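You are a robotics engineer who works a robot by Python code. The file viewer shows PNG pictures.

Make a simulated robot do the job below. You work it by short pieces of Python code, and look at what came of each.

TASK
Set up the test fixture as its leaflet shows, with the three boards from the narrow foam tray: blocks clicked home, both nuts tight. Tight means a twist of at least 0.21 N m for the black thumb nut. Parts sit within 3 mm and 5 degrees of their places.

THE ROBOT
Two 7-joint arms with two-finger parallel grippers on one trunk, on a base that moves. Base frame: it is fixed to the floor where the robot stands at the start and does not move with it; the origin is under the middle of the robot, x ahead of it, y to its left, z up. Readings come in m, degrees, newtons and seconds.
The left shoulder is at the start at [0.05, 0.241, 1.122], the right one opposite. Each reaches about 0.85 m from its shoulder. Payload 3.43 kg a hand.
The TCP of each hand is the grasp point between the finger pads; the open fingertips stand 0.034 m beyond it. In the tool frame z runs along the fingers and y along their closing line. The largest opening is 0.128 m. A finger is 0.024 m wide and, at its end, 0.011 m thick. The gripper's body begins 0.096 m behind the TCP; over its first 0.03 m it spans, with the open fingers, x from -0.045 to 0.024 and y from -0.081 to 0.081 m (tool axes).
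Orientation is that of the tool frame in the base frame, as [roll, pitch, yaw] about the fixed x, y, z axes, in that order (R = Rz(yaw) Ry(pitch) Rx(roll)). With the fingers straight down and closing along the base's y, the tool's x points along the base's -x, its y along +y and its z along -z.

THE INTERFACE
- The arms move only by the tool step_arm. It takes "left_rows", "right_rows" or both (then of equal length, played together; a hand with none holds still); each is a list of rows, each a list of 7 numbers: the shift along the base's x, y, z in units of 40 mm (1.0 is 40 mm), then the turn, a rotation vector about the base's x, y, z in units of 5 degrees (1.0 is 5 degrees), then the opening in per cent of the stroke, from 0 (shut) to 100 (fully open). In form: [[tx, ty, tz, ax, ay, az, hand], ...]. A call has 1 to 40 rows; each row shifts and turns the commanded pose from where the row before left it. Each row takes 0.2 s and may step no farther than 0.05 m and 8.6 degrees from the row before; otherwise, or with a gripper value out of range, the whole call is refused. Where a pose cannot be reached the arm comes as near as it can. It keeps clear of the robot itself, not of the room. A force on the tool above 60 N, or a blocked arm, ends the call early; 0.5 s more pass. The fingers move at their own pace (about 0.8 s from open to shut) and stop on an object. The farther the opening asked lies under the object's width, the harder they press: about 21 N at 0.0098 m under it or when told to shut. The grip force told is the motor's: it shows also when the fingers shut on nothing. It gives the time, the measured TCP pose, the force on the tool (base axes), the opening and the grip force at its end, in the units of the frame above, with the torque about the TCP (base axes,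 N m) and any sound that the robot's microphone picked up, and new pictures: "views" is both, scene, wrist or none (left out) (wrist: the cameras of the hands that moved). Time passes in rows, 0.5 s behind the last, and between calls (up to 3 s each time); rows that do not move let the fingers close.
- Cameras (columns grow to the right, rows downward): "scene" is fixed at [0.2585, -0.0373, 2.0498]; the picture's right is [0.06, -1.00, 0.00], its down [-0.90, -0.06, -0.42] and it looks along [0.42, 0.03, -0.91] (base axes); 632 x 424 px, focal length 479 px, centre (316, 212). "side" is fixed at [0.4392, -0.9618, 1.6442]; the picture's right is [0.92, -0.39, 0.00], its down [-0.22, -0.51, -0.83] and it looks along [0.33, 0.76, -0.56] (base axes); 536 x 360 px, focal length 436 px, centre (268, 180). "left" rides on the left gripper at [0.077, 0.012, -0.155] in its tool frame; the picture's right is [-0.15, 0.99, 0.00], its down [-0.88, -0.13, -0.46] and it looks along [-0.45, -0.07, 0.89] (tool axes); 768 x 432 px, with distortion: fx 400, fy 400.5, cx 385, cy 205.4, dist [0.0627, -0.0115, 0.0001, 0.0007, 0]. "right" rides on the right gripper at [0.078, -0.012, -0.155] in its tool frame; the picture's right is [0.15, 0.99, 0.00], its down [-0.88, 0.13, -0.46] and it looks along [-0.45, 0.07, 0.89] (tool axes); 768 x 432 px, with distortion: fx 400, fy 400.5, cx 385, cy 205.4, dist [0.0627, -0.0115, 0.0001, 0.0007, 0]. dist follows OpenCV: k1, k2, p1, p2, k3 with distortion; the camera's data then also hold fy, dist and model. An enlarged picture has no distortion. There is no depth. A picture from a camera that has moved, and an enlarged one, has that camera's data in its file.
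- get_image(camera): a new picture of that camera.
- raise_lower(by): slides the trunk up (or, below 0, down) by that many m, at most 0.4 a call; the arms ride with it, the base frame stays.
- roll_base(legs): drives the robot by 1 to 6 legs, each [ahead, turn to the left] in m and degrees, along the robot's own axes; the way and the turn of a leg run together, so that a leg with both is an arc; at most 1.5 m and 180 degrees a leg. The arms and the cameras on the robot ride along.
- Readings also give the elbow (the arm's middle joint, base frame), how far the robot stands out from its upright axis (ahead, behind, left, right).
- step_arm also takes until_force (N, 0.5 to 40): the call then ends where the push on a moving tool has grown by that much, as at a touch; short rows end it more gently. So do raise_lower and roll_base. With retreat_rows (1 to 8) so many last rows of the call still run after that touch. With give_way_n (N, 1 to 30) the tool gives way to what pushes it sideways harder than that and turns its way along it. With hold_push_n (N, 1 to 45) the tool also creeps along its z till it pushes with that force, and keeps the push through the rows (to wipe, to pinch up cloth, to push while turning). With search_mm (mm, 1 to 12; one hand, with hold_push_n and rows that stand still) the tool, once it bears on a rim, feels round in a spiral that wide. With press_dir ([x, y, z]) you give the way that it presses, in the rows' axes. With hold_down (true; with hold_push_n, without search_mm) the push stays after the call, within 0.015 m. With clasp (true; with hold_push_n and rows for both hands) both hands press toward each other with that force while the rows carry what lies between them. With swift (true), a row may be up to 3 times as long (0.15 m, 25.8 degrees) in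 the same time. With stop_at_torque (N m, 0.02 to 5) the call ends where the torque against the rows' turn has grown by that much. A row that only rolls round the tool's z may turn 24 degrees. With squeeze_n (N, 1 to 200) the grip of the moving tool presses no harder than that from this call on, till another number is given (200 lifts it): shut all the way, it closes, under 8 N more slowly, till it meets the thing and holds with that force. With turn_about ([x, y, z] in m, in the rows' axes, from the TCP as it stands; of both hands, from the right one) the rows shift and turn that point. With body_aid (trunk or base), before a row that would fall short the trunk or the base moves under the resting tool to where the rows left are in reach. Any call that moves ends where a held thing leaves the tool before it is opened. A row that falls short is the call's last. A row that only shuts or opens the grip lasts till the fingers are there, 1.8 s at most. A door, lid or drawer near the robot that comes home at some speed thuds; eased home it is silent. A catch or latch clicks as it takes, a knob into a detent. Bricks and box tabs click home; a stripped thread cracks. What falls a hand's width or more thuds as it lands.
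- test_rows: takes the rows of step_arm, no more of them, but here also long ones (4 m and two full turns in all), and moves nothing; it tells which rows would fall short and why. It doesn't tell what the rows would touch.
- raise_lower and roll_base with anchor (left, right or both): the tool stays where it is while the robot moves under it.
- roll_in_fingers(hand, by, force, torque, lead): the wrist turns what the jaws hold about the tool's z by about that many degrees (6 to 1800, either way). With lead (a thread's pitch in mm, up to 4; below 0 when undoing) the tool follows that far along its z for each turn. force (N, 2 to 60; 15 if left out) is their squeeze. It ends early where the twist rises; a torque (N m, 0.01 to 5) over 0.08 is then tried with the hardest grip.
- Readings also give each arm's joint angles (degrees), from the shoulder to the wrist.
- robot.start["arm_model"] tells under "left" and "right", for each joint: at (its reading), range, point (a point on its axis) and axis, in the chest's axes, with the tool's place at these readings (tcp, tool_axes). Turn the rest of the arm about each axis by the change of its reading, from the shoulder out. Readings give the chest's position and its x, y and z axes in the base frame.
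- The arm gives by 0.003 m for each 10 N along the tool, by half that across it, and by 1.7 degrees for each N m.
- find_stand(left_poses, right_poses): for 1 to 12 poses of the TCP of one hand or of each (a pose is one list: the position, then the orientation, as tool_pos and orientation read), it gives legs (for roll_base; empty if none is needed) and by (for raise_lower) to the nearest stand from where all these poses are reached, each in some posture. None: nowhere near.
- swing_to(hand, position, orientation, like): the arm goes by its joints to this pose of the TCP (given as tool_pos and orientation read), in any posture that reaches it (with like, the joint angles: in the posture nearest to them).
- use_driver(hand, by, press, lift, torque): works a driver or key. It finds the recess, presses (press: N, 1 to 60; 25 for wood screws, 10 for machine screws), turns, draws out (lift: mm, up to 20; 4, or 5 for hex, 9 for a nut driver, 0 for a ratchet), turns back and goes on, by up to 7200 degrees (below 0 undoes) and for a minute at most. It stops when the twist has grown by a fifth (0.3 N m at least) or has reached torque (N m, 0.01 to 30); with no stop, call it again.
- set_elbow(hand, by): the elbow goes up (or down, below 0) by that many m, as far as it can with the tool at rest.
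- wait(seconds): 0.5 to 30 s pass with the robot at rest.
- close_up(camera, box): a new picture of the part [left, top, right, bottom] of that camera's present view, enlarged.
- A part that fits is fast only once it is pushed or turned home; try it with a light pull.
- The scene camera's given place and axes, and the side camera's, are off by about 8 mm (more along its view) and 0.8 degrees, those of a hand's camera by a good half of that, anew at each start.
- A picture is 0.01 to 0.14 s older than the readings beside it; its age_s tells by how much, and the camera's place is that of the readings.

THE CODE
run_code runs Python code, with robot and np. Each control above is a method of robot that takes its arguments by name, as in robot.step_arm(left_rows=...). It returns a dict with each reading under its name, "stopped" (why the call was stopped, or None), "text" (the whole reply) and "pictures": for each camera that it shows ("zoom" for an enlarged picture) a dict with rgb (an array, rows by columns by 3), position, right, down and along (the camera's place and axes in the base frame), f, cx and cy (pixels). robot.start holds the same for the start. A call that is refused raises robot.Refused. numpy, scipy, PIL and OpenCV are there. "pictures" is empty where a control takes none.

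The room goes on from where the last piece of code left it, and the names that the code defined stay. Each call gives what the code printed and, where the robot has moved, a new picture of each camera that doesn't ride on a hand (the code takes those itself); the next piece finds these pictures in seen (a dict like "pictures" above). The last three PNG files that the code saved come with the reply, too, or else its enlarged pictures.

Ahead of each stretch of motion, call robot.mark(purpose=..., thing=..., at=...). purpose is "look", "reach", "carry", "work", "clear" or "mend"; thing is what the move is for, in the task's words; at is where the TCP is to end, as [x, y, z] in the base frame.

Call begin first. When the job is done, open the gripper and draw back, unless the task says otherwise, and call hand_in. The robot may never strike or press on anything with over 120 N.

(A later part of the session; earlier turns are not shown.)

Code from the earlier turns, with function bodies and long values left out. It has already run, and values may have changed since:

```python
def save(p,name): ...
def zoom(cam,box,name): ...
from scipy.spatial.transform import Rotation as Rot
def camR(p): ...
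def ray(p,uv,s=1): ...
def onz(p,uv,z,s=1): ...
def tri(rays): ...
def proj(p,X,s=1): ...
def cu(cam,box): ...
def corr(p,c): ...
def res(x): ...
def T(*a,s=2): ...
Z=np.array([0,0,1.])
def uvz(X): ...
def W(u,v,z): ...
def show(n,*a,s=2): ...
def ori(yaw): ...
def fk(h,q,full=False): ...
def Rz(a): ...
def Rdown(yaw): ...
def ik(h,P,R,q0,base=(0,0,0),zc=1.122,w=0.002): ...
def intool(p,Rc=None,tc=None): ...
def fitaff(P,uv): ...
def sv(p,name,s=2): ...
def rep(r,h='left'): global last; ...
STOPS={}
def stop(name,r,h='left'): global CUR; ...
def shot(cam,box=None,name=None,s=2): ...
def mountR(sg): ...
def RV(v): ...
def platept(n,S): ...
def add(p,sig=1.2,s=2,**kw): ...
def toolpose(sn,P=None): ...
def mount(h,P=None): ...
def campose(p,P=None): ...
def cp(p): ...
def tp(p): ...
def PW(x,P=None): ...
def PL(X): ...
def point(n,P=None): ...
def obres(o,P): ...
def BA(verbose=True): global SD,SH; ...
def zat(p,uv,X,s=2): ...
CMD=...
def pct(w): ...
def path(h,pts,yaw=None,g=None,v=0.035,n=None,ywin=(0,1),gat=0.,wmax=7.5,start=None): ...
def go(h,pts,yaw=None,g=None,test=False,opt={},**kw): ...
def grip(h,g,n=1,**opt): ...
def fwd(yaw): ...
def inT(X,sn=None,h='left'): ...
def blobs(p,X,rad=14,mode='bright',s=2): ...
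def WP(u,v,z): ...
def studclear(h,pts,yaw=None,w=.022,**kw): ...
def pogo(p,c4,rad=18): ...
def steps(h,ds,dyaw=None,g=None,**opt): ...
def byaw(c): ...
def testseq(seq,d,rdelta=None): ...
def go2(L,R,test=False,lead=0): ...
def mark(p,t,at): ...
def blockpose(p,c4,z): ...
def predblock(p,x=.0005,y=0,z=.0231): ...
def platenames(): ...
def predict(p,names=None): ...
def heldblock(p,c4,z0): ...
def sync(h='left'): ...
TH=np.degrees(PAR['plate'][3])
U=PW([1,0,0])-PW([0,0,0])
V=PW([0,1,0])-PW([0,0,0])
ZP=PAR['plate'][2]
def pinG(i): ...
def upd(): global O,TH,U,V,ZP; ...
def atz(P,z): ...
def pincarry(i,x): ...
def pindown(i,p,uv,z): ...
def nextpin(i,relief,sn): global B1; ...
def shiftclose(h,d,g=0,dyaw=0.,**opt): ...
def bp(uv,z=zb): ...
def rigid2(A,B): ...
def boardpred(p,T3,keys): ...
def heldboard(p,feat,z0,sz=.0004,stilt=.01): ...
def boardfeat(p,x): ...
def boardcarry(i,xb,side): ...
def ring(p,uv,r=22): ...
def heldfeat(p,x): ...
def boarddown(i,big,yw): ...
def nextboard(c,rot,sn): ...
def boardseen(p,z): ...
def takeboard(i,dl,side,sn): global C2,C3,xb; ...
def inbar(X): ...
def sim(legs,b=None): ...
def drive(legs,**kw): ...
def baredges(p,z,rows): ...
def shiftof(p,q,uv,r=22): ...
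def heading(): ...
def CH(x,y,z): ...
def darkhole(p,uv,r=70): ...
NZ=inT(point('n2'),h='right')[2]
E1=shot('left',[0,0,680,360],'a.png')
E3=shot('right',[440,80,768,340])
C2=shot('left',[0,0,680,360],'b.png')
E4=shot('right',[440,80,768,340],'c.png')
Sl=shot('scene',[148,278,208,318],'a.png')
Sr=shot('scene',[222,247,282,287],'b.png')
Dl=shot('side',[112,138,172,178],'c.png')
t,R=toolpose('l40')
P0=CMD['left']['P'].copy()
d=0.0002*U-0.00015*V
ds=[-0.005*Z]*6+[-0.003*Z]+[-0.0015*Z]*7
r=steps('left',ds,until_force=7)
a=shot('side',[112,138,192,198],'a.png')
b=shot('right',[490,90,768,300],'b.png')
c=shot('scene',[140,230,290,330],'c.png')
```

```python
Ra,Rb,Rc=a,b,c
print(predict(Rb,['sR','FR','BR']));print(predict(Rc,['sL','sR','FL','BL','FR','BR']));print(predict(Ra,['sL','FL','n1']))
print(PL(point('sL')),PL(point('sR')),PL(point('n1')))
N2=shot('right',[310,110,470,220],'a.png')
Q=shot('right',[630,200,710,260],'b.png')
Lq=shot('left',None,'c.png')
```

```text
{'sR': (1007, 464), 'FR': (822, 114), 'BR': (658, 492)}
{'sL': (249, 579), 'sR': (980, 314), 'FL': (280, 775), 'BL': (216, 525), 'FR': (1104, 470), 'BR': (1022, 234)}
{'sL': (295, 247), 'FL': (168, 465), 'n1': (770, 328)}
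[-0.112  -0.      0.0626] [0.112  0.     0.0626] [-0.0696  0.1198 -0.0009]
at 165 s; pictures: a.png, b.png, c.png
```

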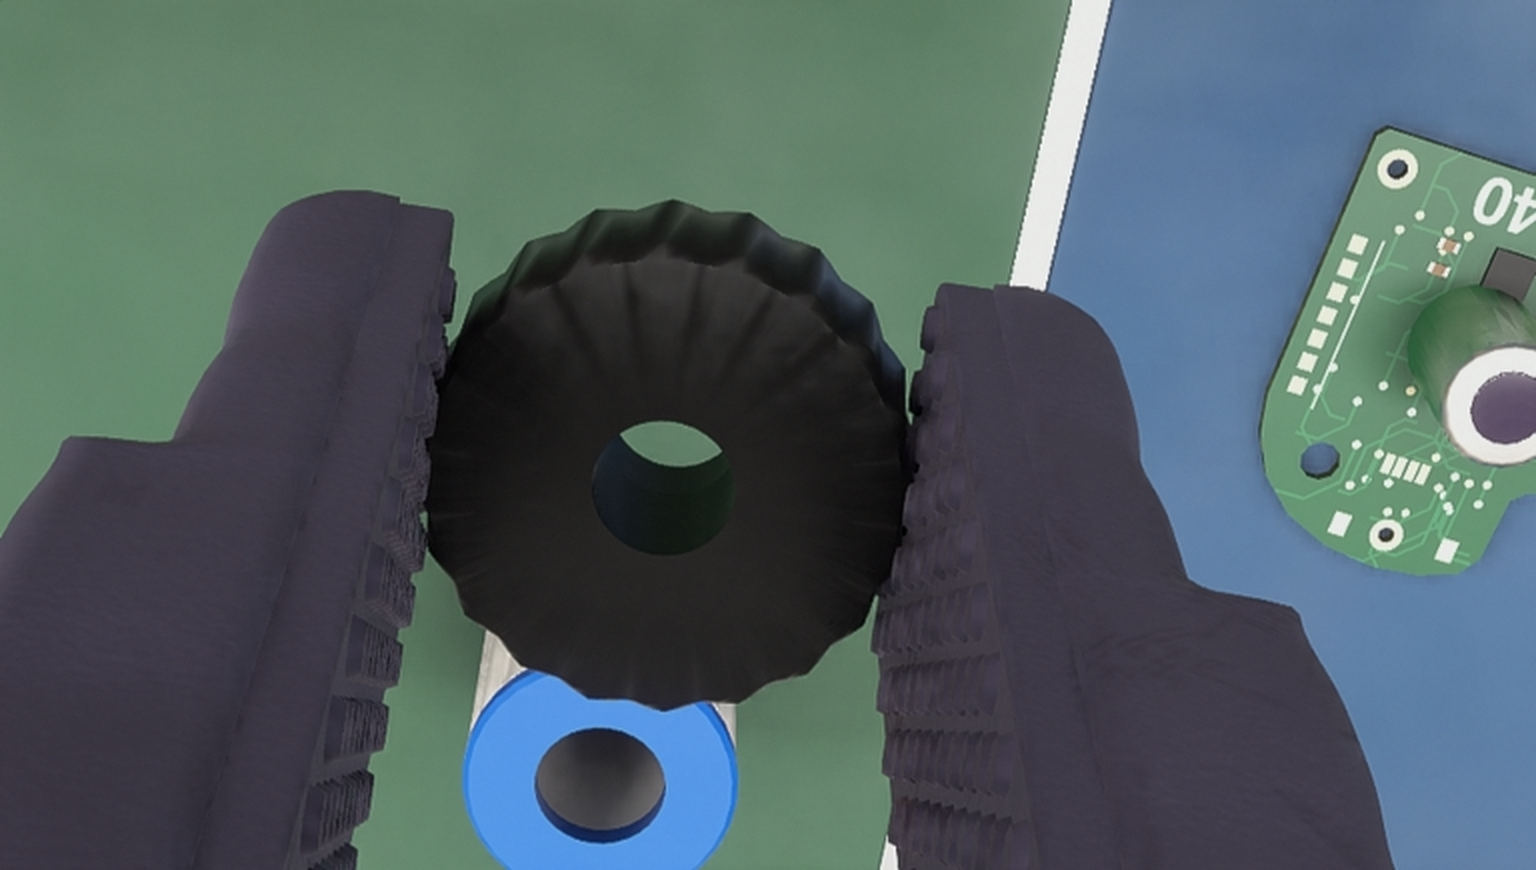

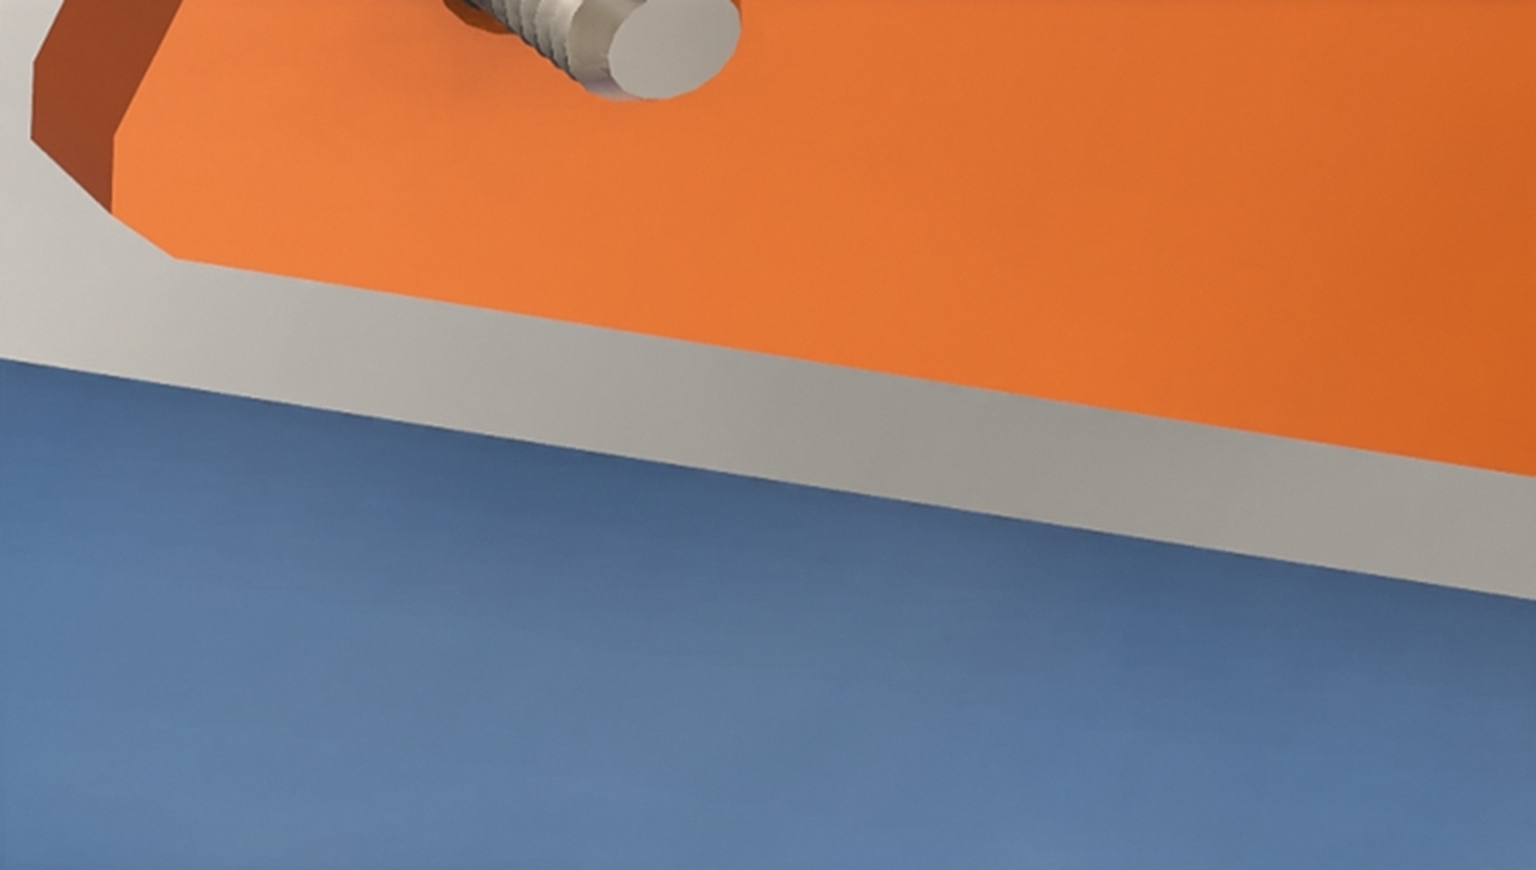

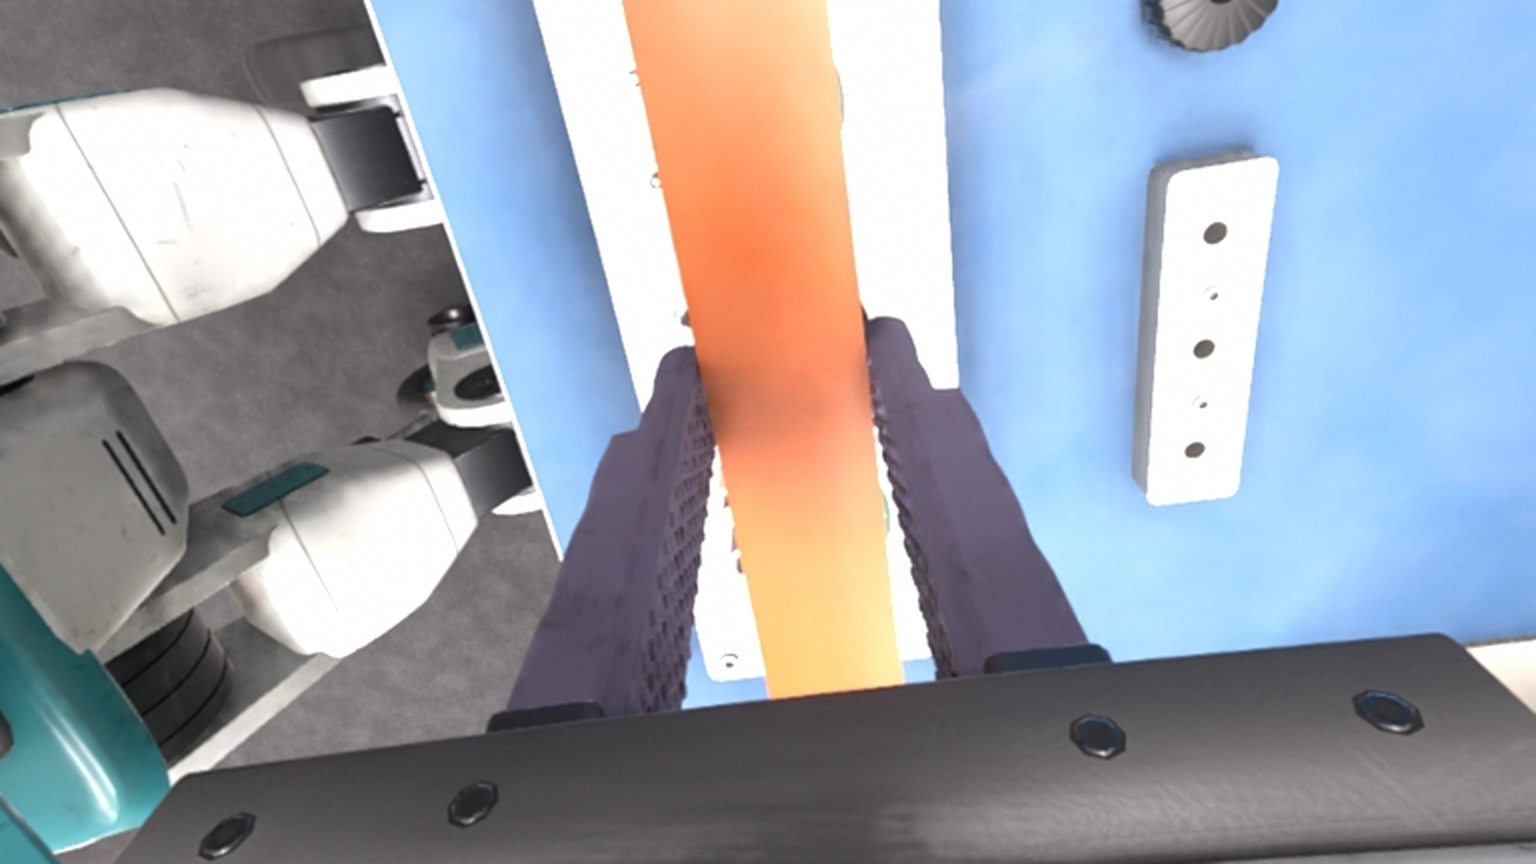

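```python
add(Rb,sig=1.5,sR=(1008,466),FR=(822,115),BR=(658,494))
add(Rc,sig=1.5,sL=(248,579),sR=(979,314))
BA(False);upd()
nt=onz(tp(N2),(663.5,488),NZ,2);print('nut in tool',nt*1e3,NZ)
yR=CMD['right']['yaw'];RR=Rdown(yR)
sync('left');sync('right');print(CMD)
sR=point('sR');PR=sR-RR@np.array([nt[0],nt[1],NZ+0.015])+0.007*Z
n1=point('n1');yL=TH-90
PLh=n1+(0.034+0.010)*Z
P0=CMD['left']['P'];Q0=CMD['right']['P']
Ld=dict(pts=[P0+0.045*Z,atz(PLh*0.8+P0*0.2,P0[2]+0.04),PLh],yaw=yL,g=pct(0.050),v=0.028)
Rd=dict(pts=[atz(PR,Q0[2]),PR],yaw=yR,g=0,v=0.025)
rows,e=path('left',**Ld);X=P0+np.cumsum(np.array(rows)[:,:3]*.04,0);print(np.array([PL(x)*1e3 for x in X]))
print(len(path('right',**Rd)[0]))
go2(Ld,Rd,test=True)
```

```text
chi2 548.6 n 746 bad [('scene', None, 'p1a', array([-2.2, -2.8])), ('scene', None, 'A3', array([0.7, 3.3])), ('left', 'l1', 'pin1', array([-0.4,  4. ]))]
nut in tool [-1.012  -0.1849 25.1792] 0.02517924015710573
{'left': {'P': array([0.5556, 0.2495, 0.9067]), 'yaw': -66.15497971829679, 'g': 0}, 'right': {'P': array([ 0.6651, -0.0429,  0.9951]), 'yaw': np.float64(25.200428619731838), 'g': 0}}
[[  0.4246  -0.127   79.6098]
 [ -2.3612   4.6469  95.6362]
 [-12.5476  22.1031 110.4951]
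 [-25.3025  43.9606 113.7157]
 [-38.0331  65.7766 110.0083]
 [-49.523   85.4663  98.5679]
 [-58.7765 101.3238  80.8081]
 [-65.161  112.2647  61.5738]
 [-68.3954 117.8074  48.5546]
 [-69.5783 119.8345  43.0563]]
11
11 every row is in reach
at 165 s; pictures: scene, side
```

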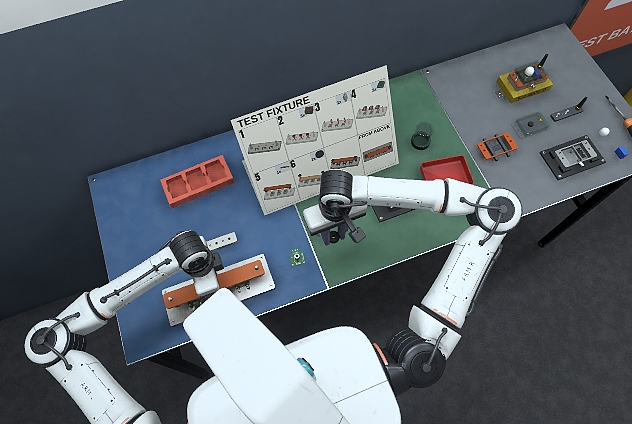

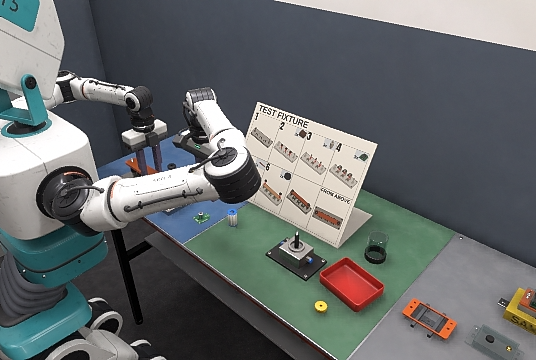

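```python
mark('clear','orange bar',P0)
r=grip('left',pct(0.052))
Ld['g']=pct(0.052)
mark('reach','black thumb nut',PLh)
r=go2(Ld,Rd)
stop('l43',r,'left');stop('r7',r,'right')
A=shot('left',[300,120,480,300],'a.png');B=shot('right',[280,40,600,340],'b.png');C=shot('side',[150,150,240,210],'c.png')
print(predict(A,['n1']),predict(B),predict(C,['sR','FR','BR','n1']))
```

```text
t 165.9 stop None | pos [0.5556 0.2495 0.9067] uvz [ 0.0007 -0.0006  0.9067] ori [-179.9, -0.4, 114.0] F [-0.5, 0.4, -0.2] T [0.01, -0.01, 0.01] w 0.052 g 0.0 
   q [89.3, 30.2, -86.0, 109.0, 90.5, -94.0, -12.5] chest [0.228, -0.0063, 1.1259]
    left_mean force : [-0.12, -0.22, 0.15]
    right_mean force : [-0.34, -0.09, -0.17]
    left joints allow a turn about the tool's z of : [160.0, -180.0]
t 168.6 stop None | pos [0.6365 0.3631 0.8787] uvz [-0.0702  0.1195  0.8787] ori [-179.9, -0.4, 114.0] F [0.4, 0.8, 0.0] T [0.03, 0.01, 0.03] w 0.052 g 0.1 
   q [85.9, 30.5, -86.0, 82.6, 86.0, -91.8, -39.3] chest [0.2273, -0.0064, 1.1264]
    left joints allow a turn about the tool's z of : [130.0, -210.0]
    right joints allow a turn about the tool's z of : [310.0, -70.0]
   err [-0.5279  0.3941  0.0377]
t 168.6 stop None | pos [0.6024 0.1489 0.9448] uvz [0.1116 0.0012 0.9448] ori [179.9, 0.2, -154.8] F [0.9, -0.3, 0.1] T [0.01, 0.0, 0.0] w 0.0287 g 20.9 
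   q [110.3, 16.2, -102.8, 100.6, -72.0, 79.9, -99.5] chest [0.2273, -0.0064, 1.1264]
    left joints allow a turn about the tool's z of : [130.0, -210.0]
    right joints allow a turn about the tool's z of : [310.0, -70.0]
   err [ 1.9439  1.1159 -0.5972]
{'n1': (789, 292)} {'BL': (1496, 544), 'FR': (538, 29), 'BR': (490, 385), 'sR': (590, 324), 'h1': (1246, 397), 'h2': (1003, 357), 'h3': (751, 315), 'p1a': (1471, 286), 'p1b': (1366, 268), 'p2a': (1196, 238), 'p2b': (1087, 219), 'p3a': (911, 188), 'p3b': (798, 168), 'g1a': (1369, 340), 'g1b': (1329, 333), 'g2a': (1116, 296), 'g2b': (1075, 289), 'g3a': (854, 251), 'g3b': (811, 244)} {'sR': (276, 413), 'FR': (220, 707), 'BR': (475, 567), 'n1': (257, 185)}
at 169 s; pictures: scene, side, a.png, b.png, c.png
```

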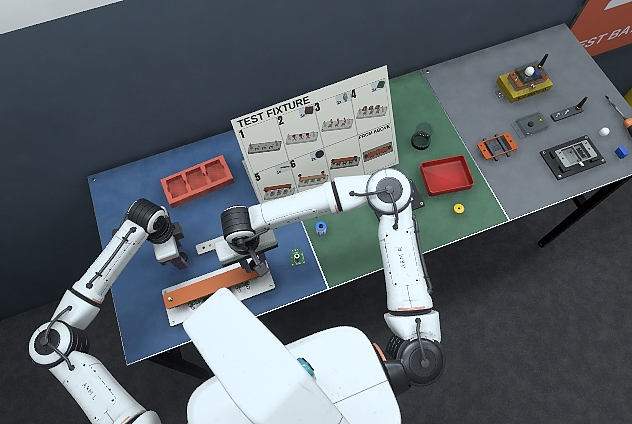

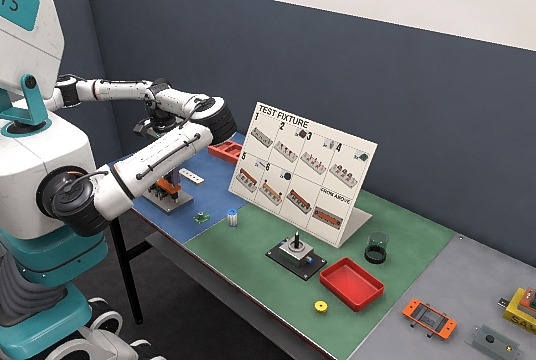

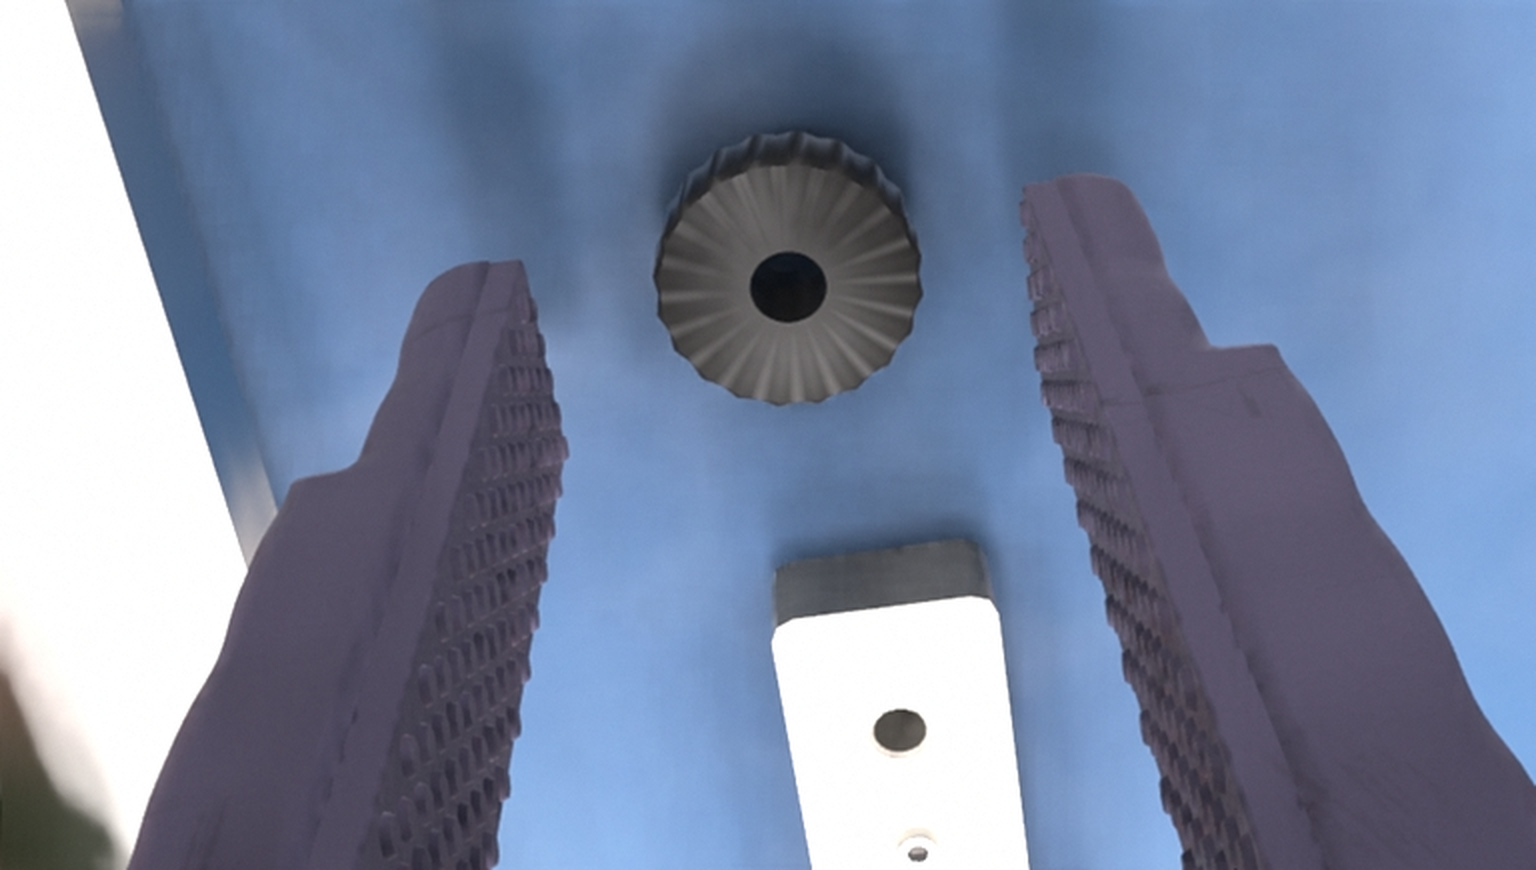

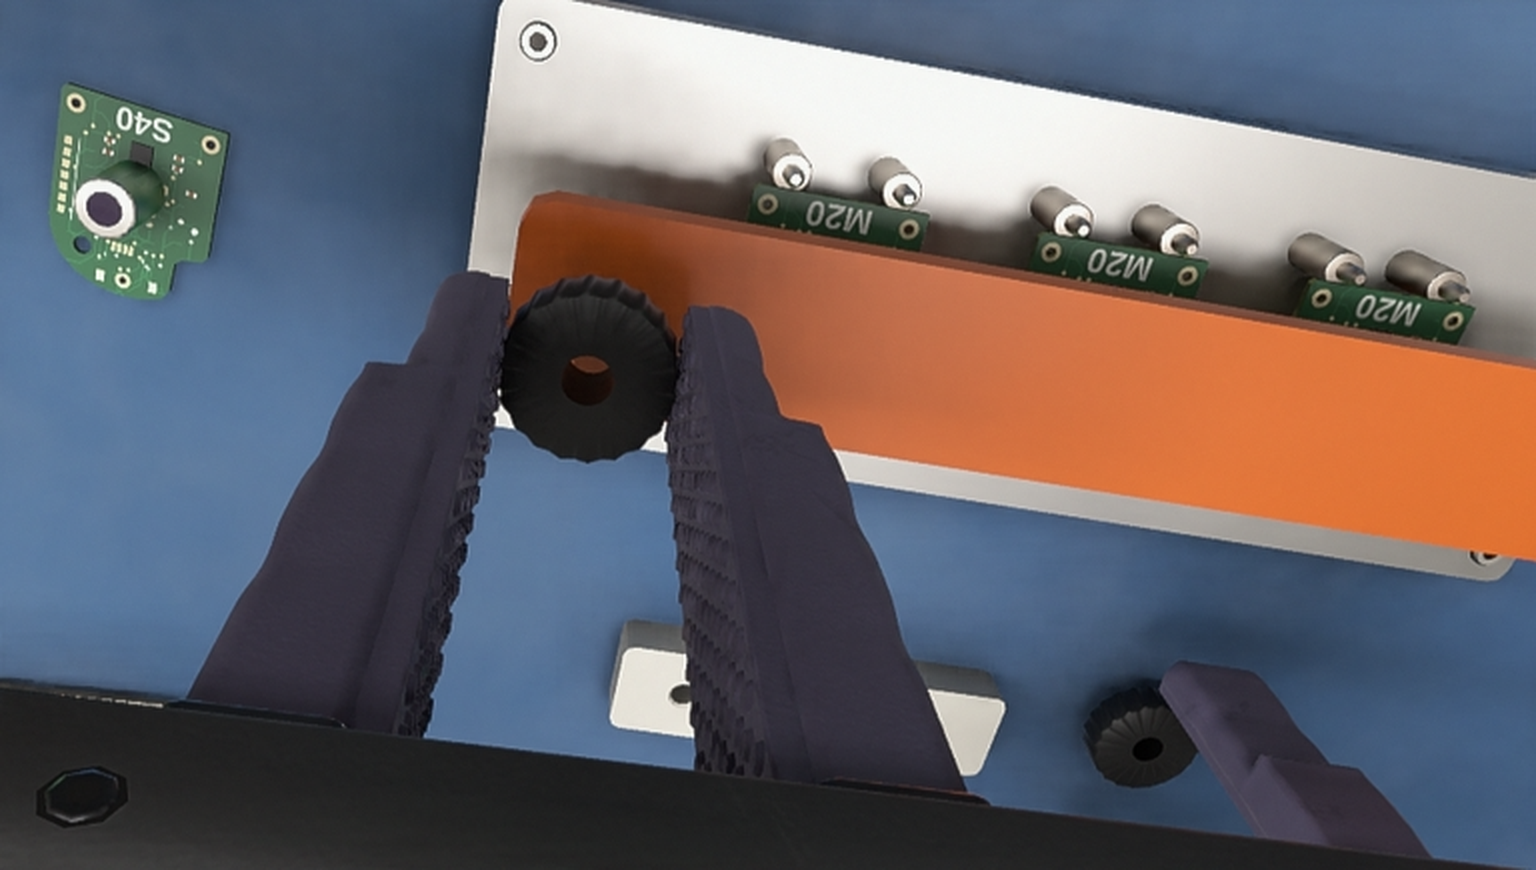

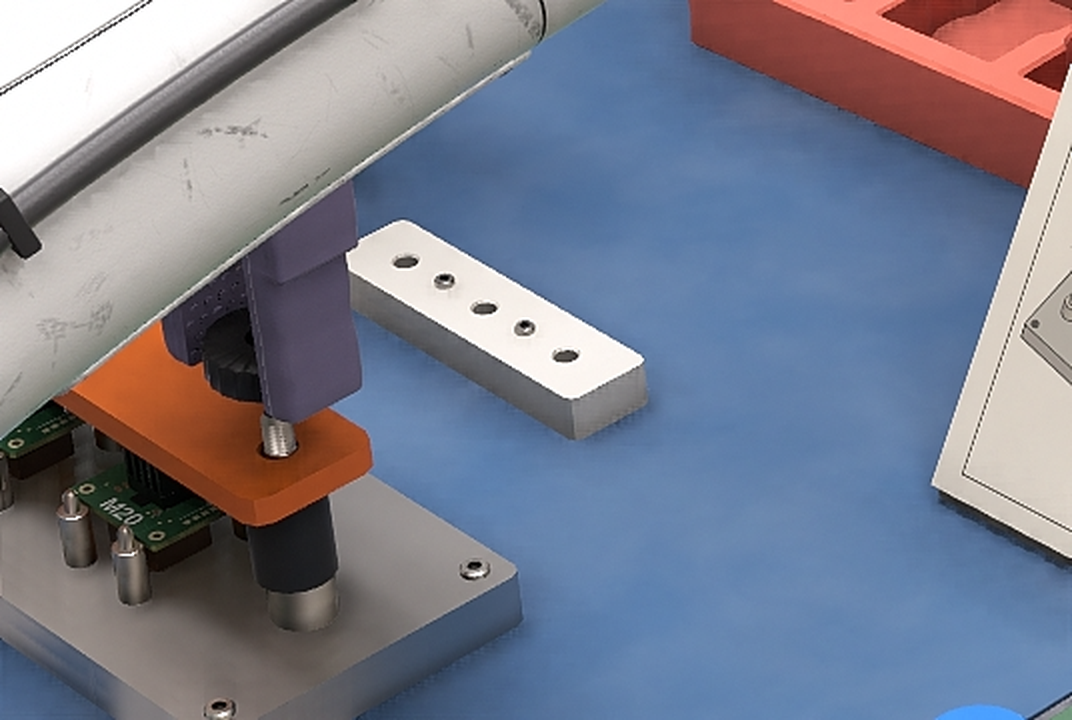

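```python
add(B,sig=1.2,FR=(538,41),p3a=(797,180),p3b=(908,199),p2a=(1083,230),p2b=(1191,249),n1=(1148,748)) if False else None
pp=predict(B);print(pp)
# predicted order: p3b(798) p3a(911) p2b(1087) p2a(1196) p1b(1366) p1a(1471)
add(B,sig=1.3,FR=(538,41),p3b=(797,180),p3a=(908,199),p2b=(1083,230),p2a=(1191,249),p1b=(1360,278),p1a=(1465,296))
add(B,sig=1.5,n1=(1148,748))
add(A,sig=1.5,n1=(788,287))
BA(False);upd()
print(predict(B,['FR','p3b','p3a','p2b','p2a','p1b','p1a','n1','sR']))
print('stud in right tool',inT(point('sR'),h='right')*1e3,'nut',nt*1e3)
print('n1 in left tool',inT(point('n1'),h='left')*1e3)
t,R=toolpose('r7');print(t,STOPS['r7']['P'],Rot.from_matrix(R).as_euler('xyz',degrees=True), R[:,2])
nb=t+R@np.array([nt[0],nt[1],NZ+.015]);print('nut bottom plate',PL(nb)*1e3)
D=shot('side',[160,170,190,192],'a.png');S=shot('scene',[230,245,275,285],'b.png')
print(proj(cp(D),t+R@nt,2),proj(cp(D),nb,2),proj(cp(D),point('sR'),2))
print(proj(cp(S),t+R@nt,2),proj(cp(S),nb,2),proj(cp(S),point('sR'),2))
```

```text
{'BL': (1496, 544), 'FR': (538, 29), 'BR': (490, 385), 'sR': (590, 324), 'h1': (1246, 397), 'h2': (1003, 357), 'h3': (751, 315), 'p1a': (1471, 286), 'p1b': (1366, 268), 'p2a': (1196, 238), 'p2b': (1087, 219), 'p3a': (911, 188), 'p3b': (798, 168), 'g1a': (1369, 340), 'g1b': (1329, 333), 'g2a': (1116, 296), 'g2b': (1075, 289), 'g3a': (854, 251), 'g3b': (811, 244)}
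chi2 580.7 n 764 bad [('scene', None, 'p1a', array([-2.2, -2.8])), ('scene', None, 'A3', array([0.7, 3.4])), ('left', 'l1', 'pin1', array([-0.4,  3.9]))]
{'FR': (537, 40), 'p3b': (796, 179), 'p3a': (908, 198), 'p2b': (1084, 229), 'p2a': (1192, 248), 'p1b': (1360, 278), 'p1a': (1465, 297), 'n1': (1149, 749), 'sR': (589, 334)}
stud in right tool [-0.4945 -0.3428 46.8654] nut [-1.012  -0.1849 25.1792]
n1 in left tool [-0.2887  0.4358 44.3124]
[0.6008 0.1481 0.9449] [0.6024 0.1489 0.9448] [ 179.8981    0.0855 -154.7457] [ 0.0006  0.0022 -1.    ]
nut bottom plate [111.8729   0.5042  69.3205]
[[449.7704 276.1319]] [[469.7299 408.3496]] [[475.2227 469.7041]]
[[684.4752 406.4083]] [[700.9622 444.5961]] [[710.8738 464.7331]]
at 169 s; pictures: a.png, b.png
```

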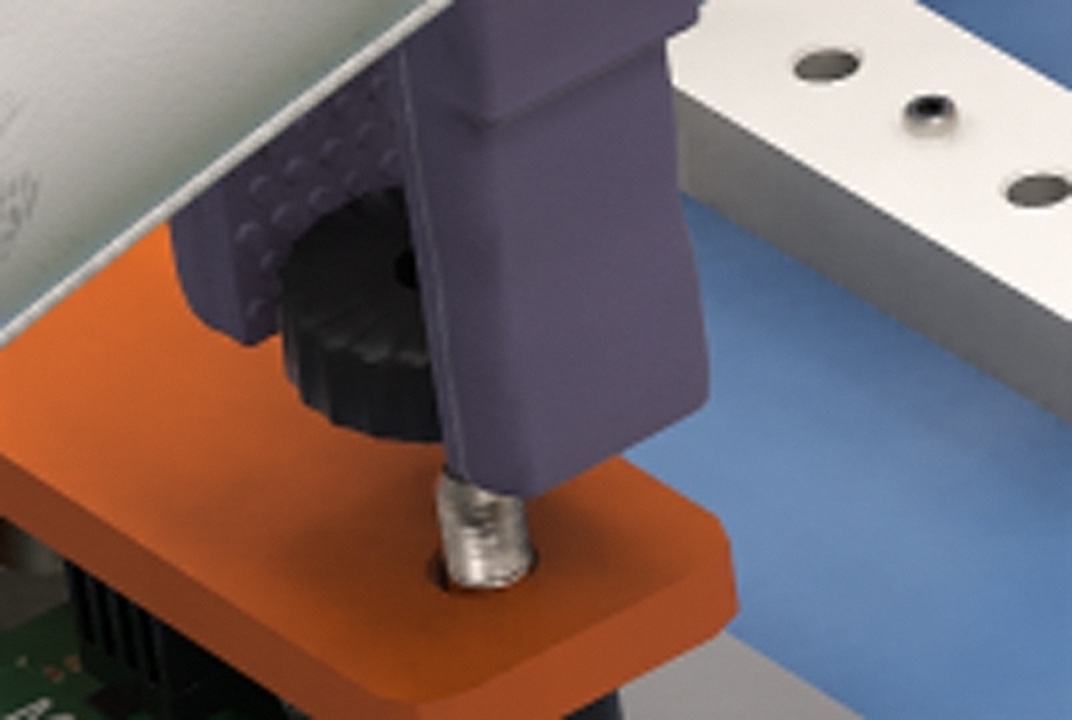

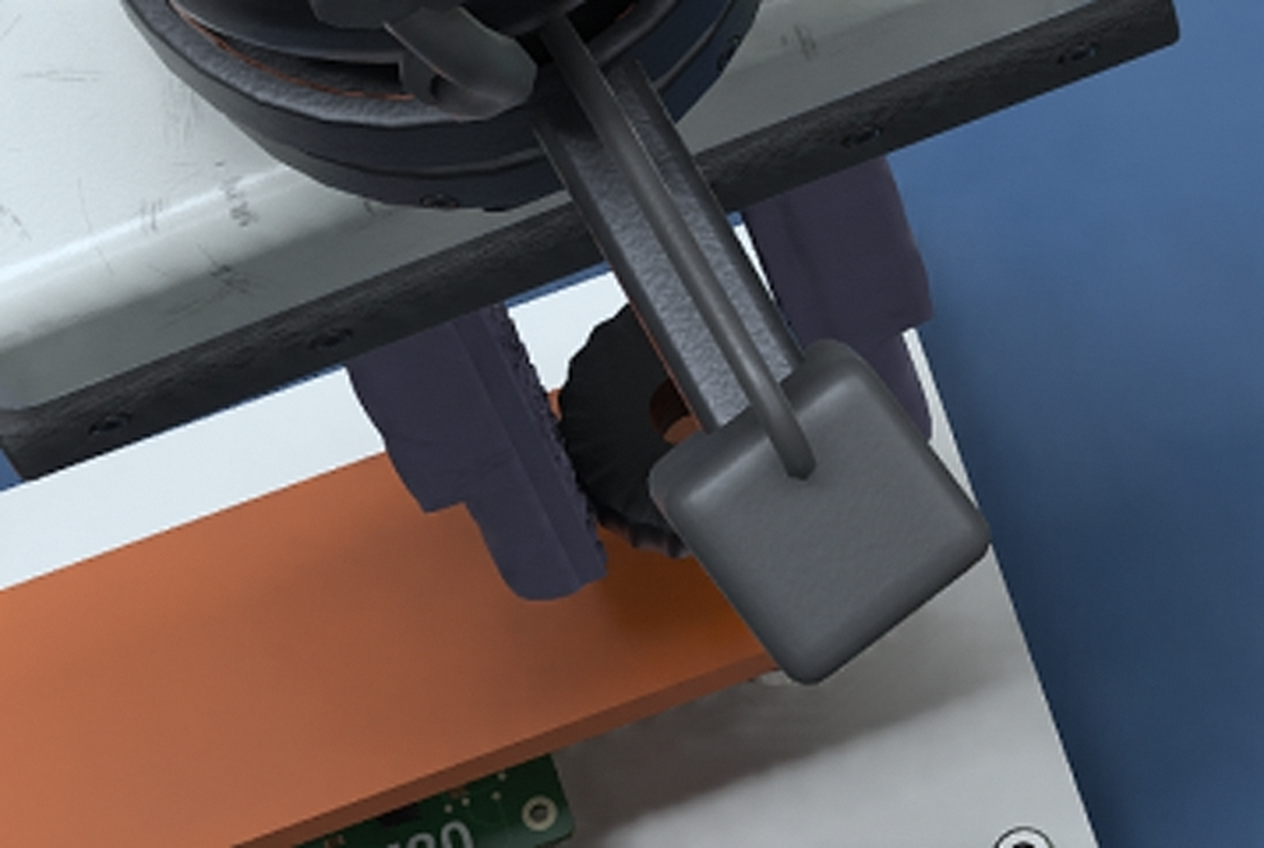

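```python
sync('left');sync('right')
tl,Rl=toolpose('l43');n1=point('n1')
PG=n1-Rl@np.array([0,0,0.0245])
mark('reach','black thumb nut',PG)
r=go('left',[PG],g=pct(0.042),v=0.015)
r=grip('left',0)
stop('l44',r,'left')
A=shot('left',[310,135,470,235],'a.png')
sR=point('sR')
mark('carry','black thumb nut onto the right stud',sR+0.038*Z)
r=steps('right',[-0.0002*V-0.002*Z,-0.002*Z,-0.0015*Z]+[-0.001*Z]*8,until_force=3)
stop('r8',r,'right')
B=shot('right',[280,40,600,340],'b.png');D=shot('side',[160,170,190,192],'c.png')
print(predict(B))
```

```text
t 169.7 stop None | pos [0.6363 0.3625 0.8592] uvz [-0.0696  0.1191  0.8592] ori [-179.9, -0.4, 114.0] F [-0.1, 0.2, 0.2] T [0.02, -0.03, 0.01] w 0.0418 g 0.0 
   q [84.7, 30.4, -87.6, 82.2, 85.2, -89.4, -39.5] chest [0.2274, -0.0064, 1.1262]
    left joints allow a turn about the tool's z of : [130.0, -210.0]
   err mm [-0.7776 -0.1069  0.258 ]
t 170.7 stop None | pos [0.6363 0.3624 0.8591] uvz [-0.0696  0.119   0.8591] ori [-179.9, -0.4, 114.0] F [-0.8, -0.3, -0.3] T [-0.02, -0.02, 0.0] w 0.0283 g 20.9 
   q [84.7, 30.4, -87.6, 82.2, 85.2, -89.4, -39.5] chest [0.2274, -0.0064, 1.1262]
    left_mean force : [0.21, -0.06, -0.16]
    right_mean force : [0.19, -0.04, 0.06]
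    left joints allow a turn about the tool's z of : [130.0, -210.0]
t 173.2 stop None | pos [0.6015 0.1491 0.933 ] uvz [0.1111 0.0004 0.933 ] ori [179.9, 0.1, -154.8] F [0.7, -0.5, -0.6] T [0.0, -0.02, 0.01] w 0.0287 g 20.6 
   q [109.1, 16.1, -103.7, 101.0, -73.3, 78.8, -99.1] chest [0.2274, -0.0064, 1.1262]
    right joints allow a turn about the tool's z of : [300.0, -70.0]
   err mm [0.841  1.0884 1.5891]
{'BL': (1523, 572), 'FR': (531, 41), 'BR': (483, 409), 'sR': (585, 352), 'h1': (1266, 421), 'h2': (1014, 379), 'h3': (753, 336), 'p1a': (1502, 309), 'p1b': (1393, 290), 'p2a': (1217, 259), 'p2b': (1104, 239), 'p3a': (920, 207), 'p3b': (802, 186), 'g1a': (1394, 362), 'g1b': (1353, 355), 'g2a': (1132, 317), 'g2b': (1089, 310), 'g3a': (860, 271), 'g3b': (815, 264)}
at 173 s; pictures: scene, side, a.png, b.png, c.png
```

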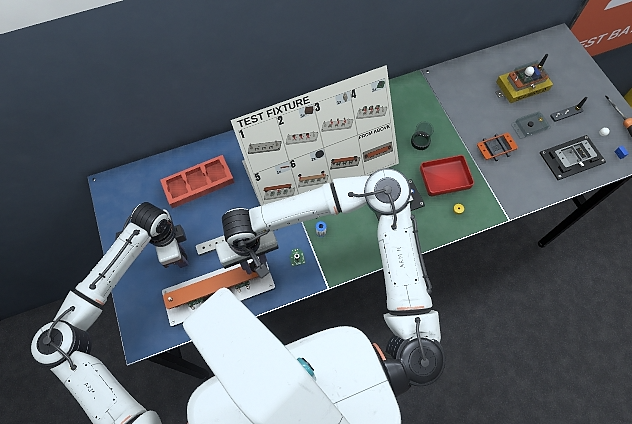

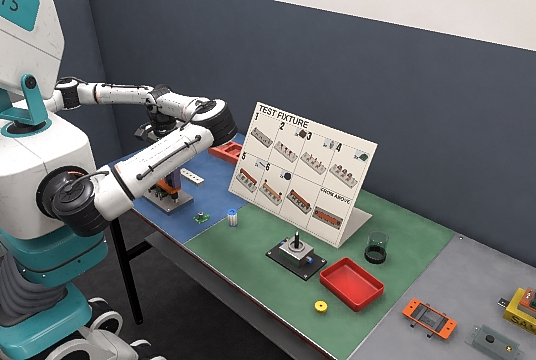

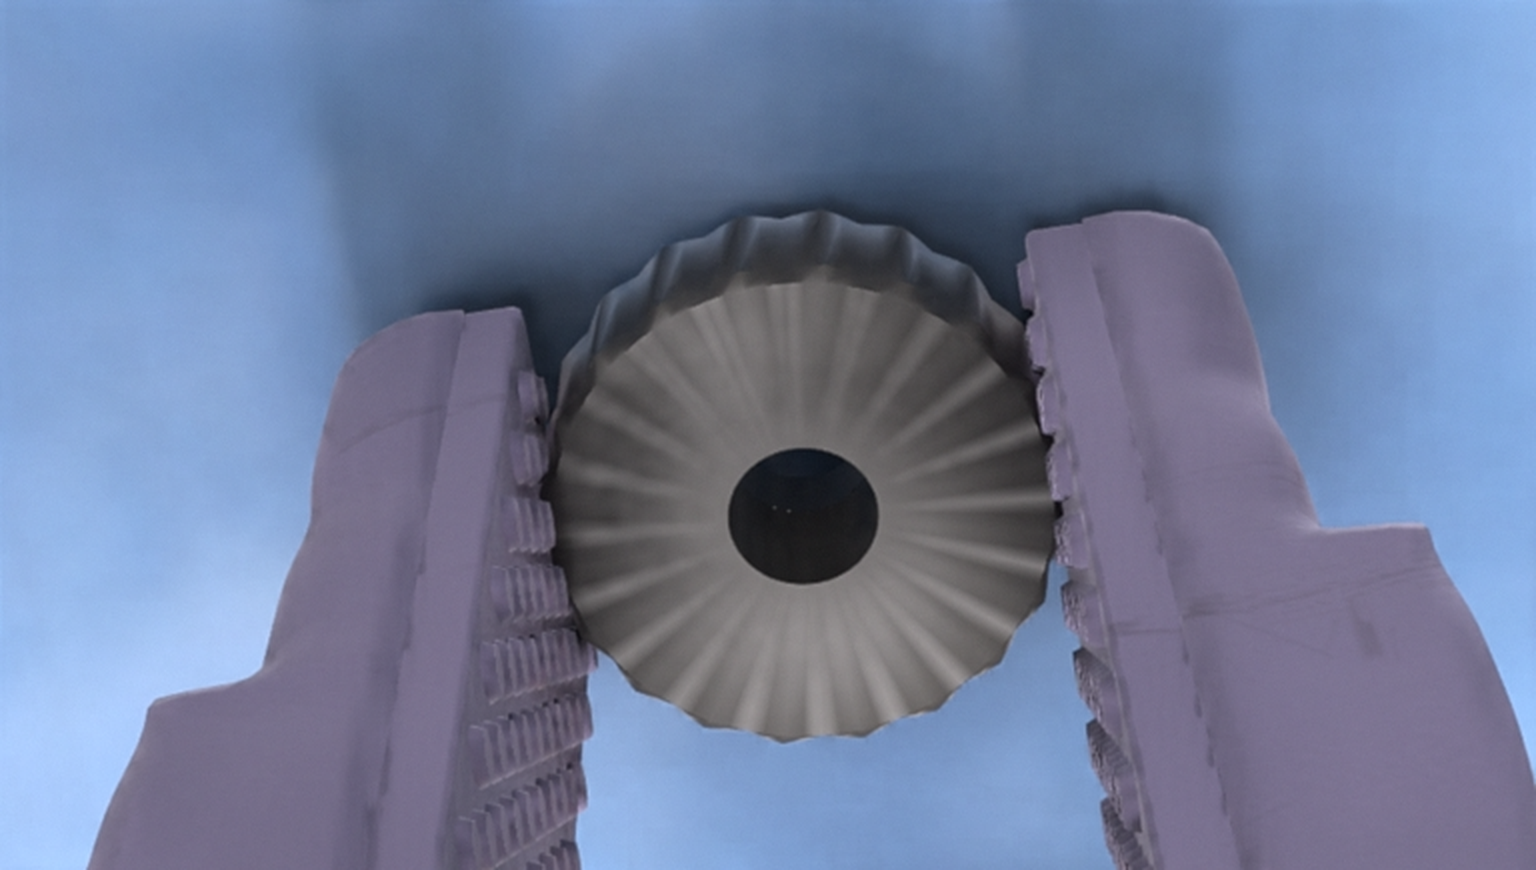

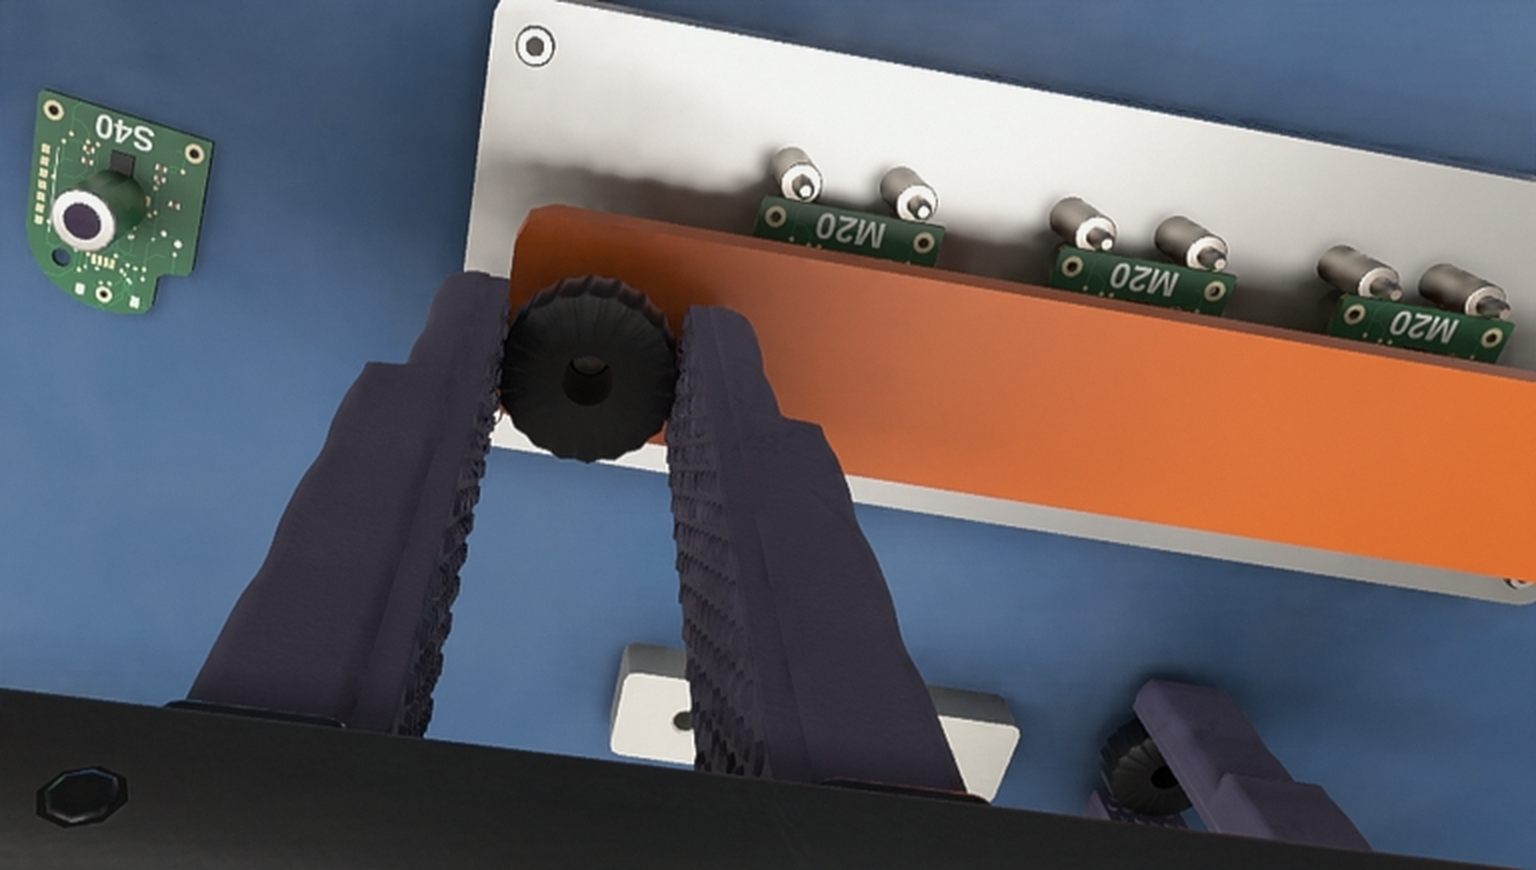

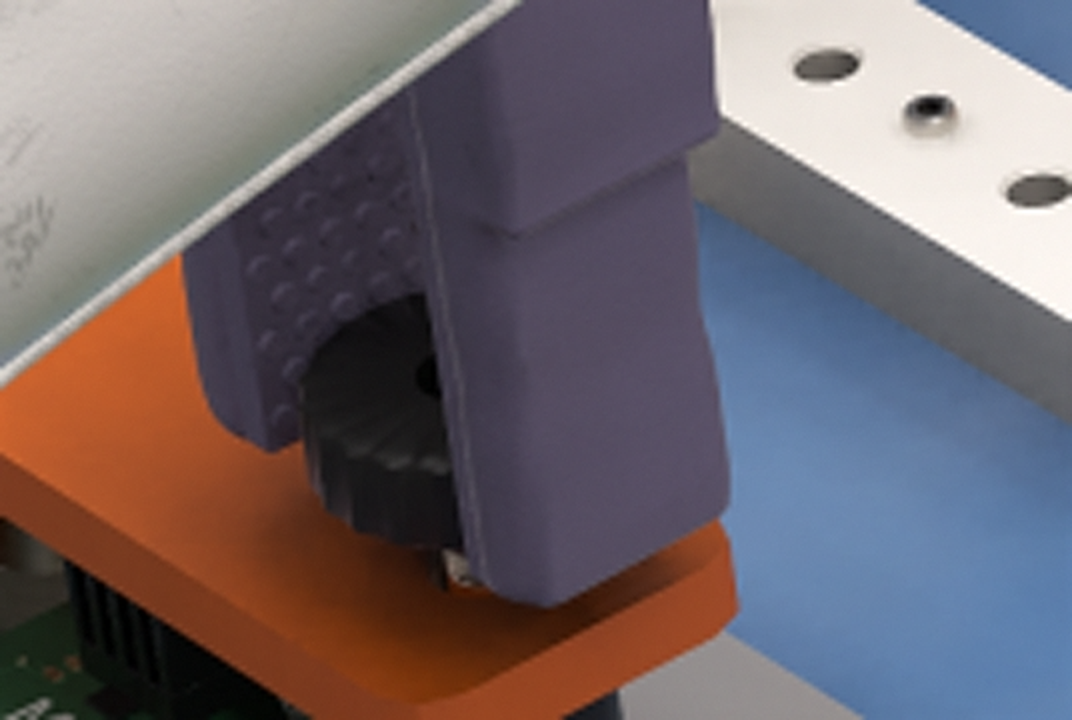

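```python
add(B,sig=1.3,FR=(535,46),p3b=(806,190),p3a=(922,211),p2b=(1107,243),p2a=(1219,263),p1b=(1395,294),p1a=(1503,312))
BA(False);upd()
print('stud in right tool',inT(point('sR'),h='right')*1e3)
NZL=inT(point('n1'),'l44')[2];ntl=onz(tp(A),(803.5,516),NZL,2);print(ntl*1e3)
sync('left');P0=CMD['left']['P'];yL=TH
PLs=point('sL')-Rdown(yL)@np.array([ntl[0],ntl[1],NZL+0.015])+0.006*Z
pts=[atz(P0,PLs[2]+0.025),atz(PLs,PLs[2]+0.025),PLs]
rows,e=path('left',pts,yL,0,v=0.028,ywin=(0.04,0.95));X=P0+np.cumsum(np.array(rows)[:,:3]*.04,0);print(np.array([PL(x)*1e3 for x in X]))
t=robot.test_rows(left_rows=rows)['text'];print(t)
if 'every row is in reach' in t:
    mark('carry','black thumb nut onto the left stud',PLs)
    r=go('left',pts,yL,0,v=0.028,ywin=(0.04,0.95));rep(r,'right')
    stop('l45',r,'left');stop('r9',r,'right')
    A=shot('left',[200,40,520,340],'a.png');N2=shot('right',[350,140,410,195],'b.png');A2=shot('left',[310,135,470,235],'c.png')
    print(predict(A))
```

```text
chi2 592.5 n 778 bad [('scene', None, 'p1a', array([-2.2, -2.8])), ('scene', None, 'A3', array([0.7, 3.4])), ('left', 'l1', 'pin1', array([-0.4,  3.8]))]
stud in right tool [-0.1515 -0.2675 35.3011]
[ 0.1501  0.1135 24.6204]
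[[ -69.5548  118.9043   33.0065]
 [ -69.8648  118.0352   50.0189]
 [ -70.682   115.7441   69.0566]
 [ -71.8814  112.3817   84.6568]
 [ -73.5273  107.7672   98.2708]
 [ -75.7348  101.5785  110.2258]
 [ -78.6308   93.4593  120.2598]
 [ -82.2604   83.2836  127.7177]
 [ -86.4971   71.4058  132.0391]
 [ -91.1439   58.3785  133.2439]
 [ -96.1621   44.3096  132.7703]
 [-101.8061   28.4866  130.8516]
 [-107.873    11.4776  125.3101]
 [-111.5134    1.2717  114.6432]
 [-111.9135    0.1501  108.2466]]
every row is in reach
t 176.4 stop None | pos [0.5097 0.3531 0.9436] uvz [-0.1125 -0.0004  0.9436] ori [-179.8, -0.5, -156.0] F [0.4, -0.2, -0.6] T [-0.03, -0.01, -0.01] w 0.0283 g 21.1 
   q [91.8, 49.6, -82.1, 113.7, 95.3, -98.1, 63.4] chest [0.2274, -0.0063, 1.1262]
    left joints allow a turn about the tool's z of : [230.0, -110.0]
   err mm [-0.766   0.3406 -0.0916]
t 176.4 stop None | pos [0.6007 0.1486 0.9312] uvz [ 0.1113 -0.0005  0.9312] ori [-179.9, 0.0, -154.7] F [-0.2, -0.4, -0.9] T [-0.09, 0.0, 0.06] w 0.0282 g 20.3 
   q [109.0, 16.0, -103.8, 100.9, -73.3, 78.8, -99.1] chest [0.2274, -0.0063, 1.1262]
    left joints allow a turn about the tool's z of : [230.0, -110.0]
{'FL': (918, 111), 'BL': (960, 448), 'sL': (863, 404), 'h1': (624, 389), 'h2': (381, 425), 'h3': (147, 460), 'p1a': (665, 243), 'p1b': (555, 260), 'p2a': (384, 287), 'p2b': (279, 303), 'p3a': (115, 329), 'p3b': (13, 345), 'g1a': (676, 306), 'g1b': (634, 313), 'g2a': (419, 346), 'g2b': (378, 352), 'g3a': (171, 383), 'g3b': (131, 389)}
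at 176 s; pictures: scene, side, a.png, b.png, c.png
```

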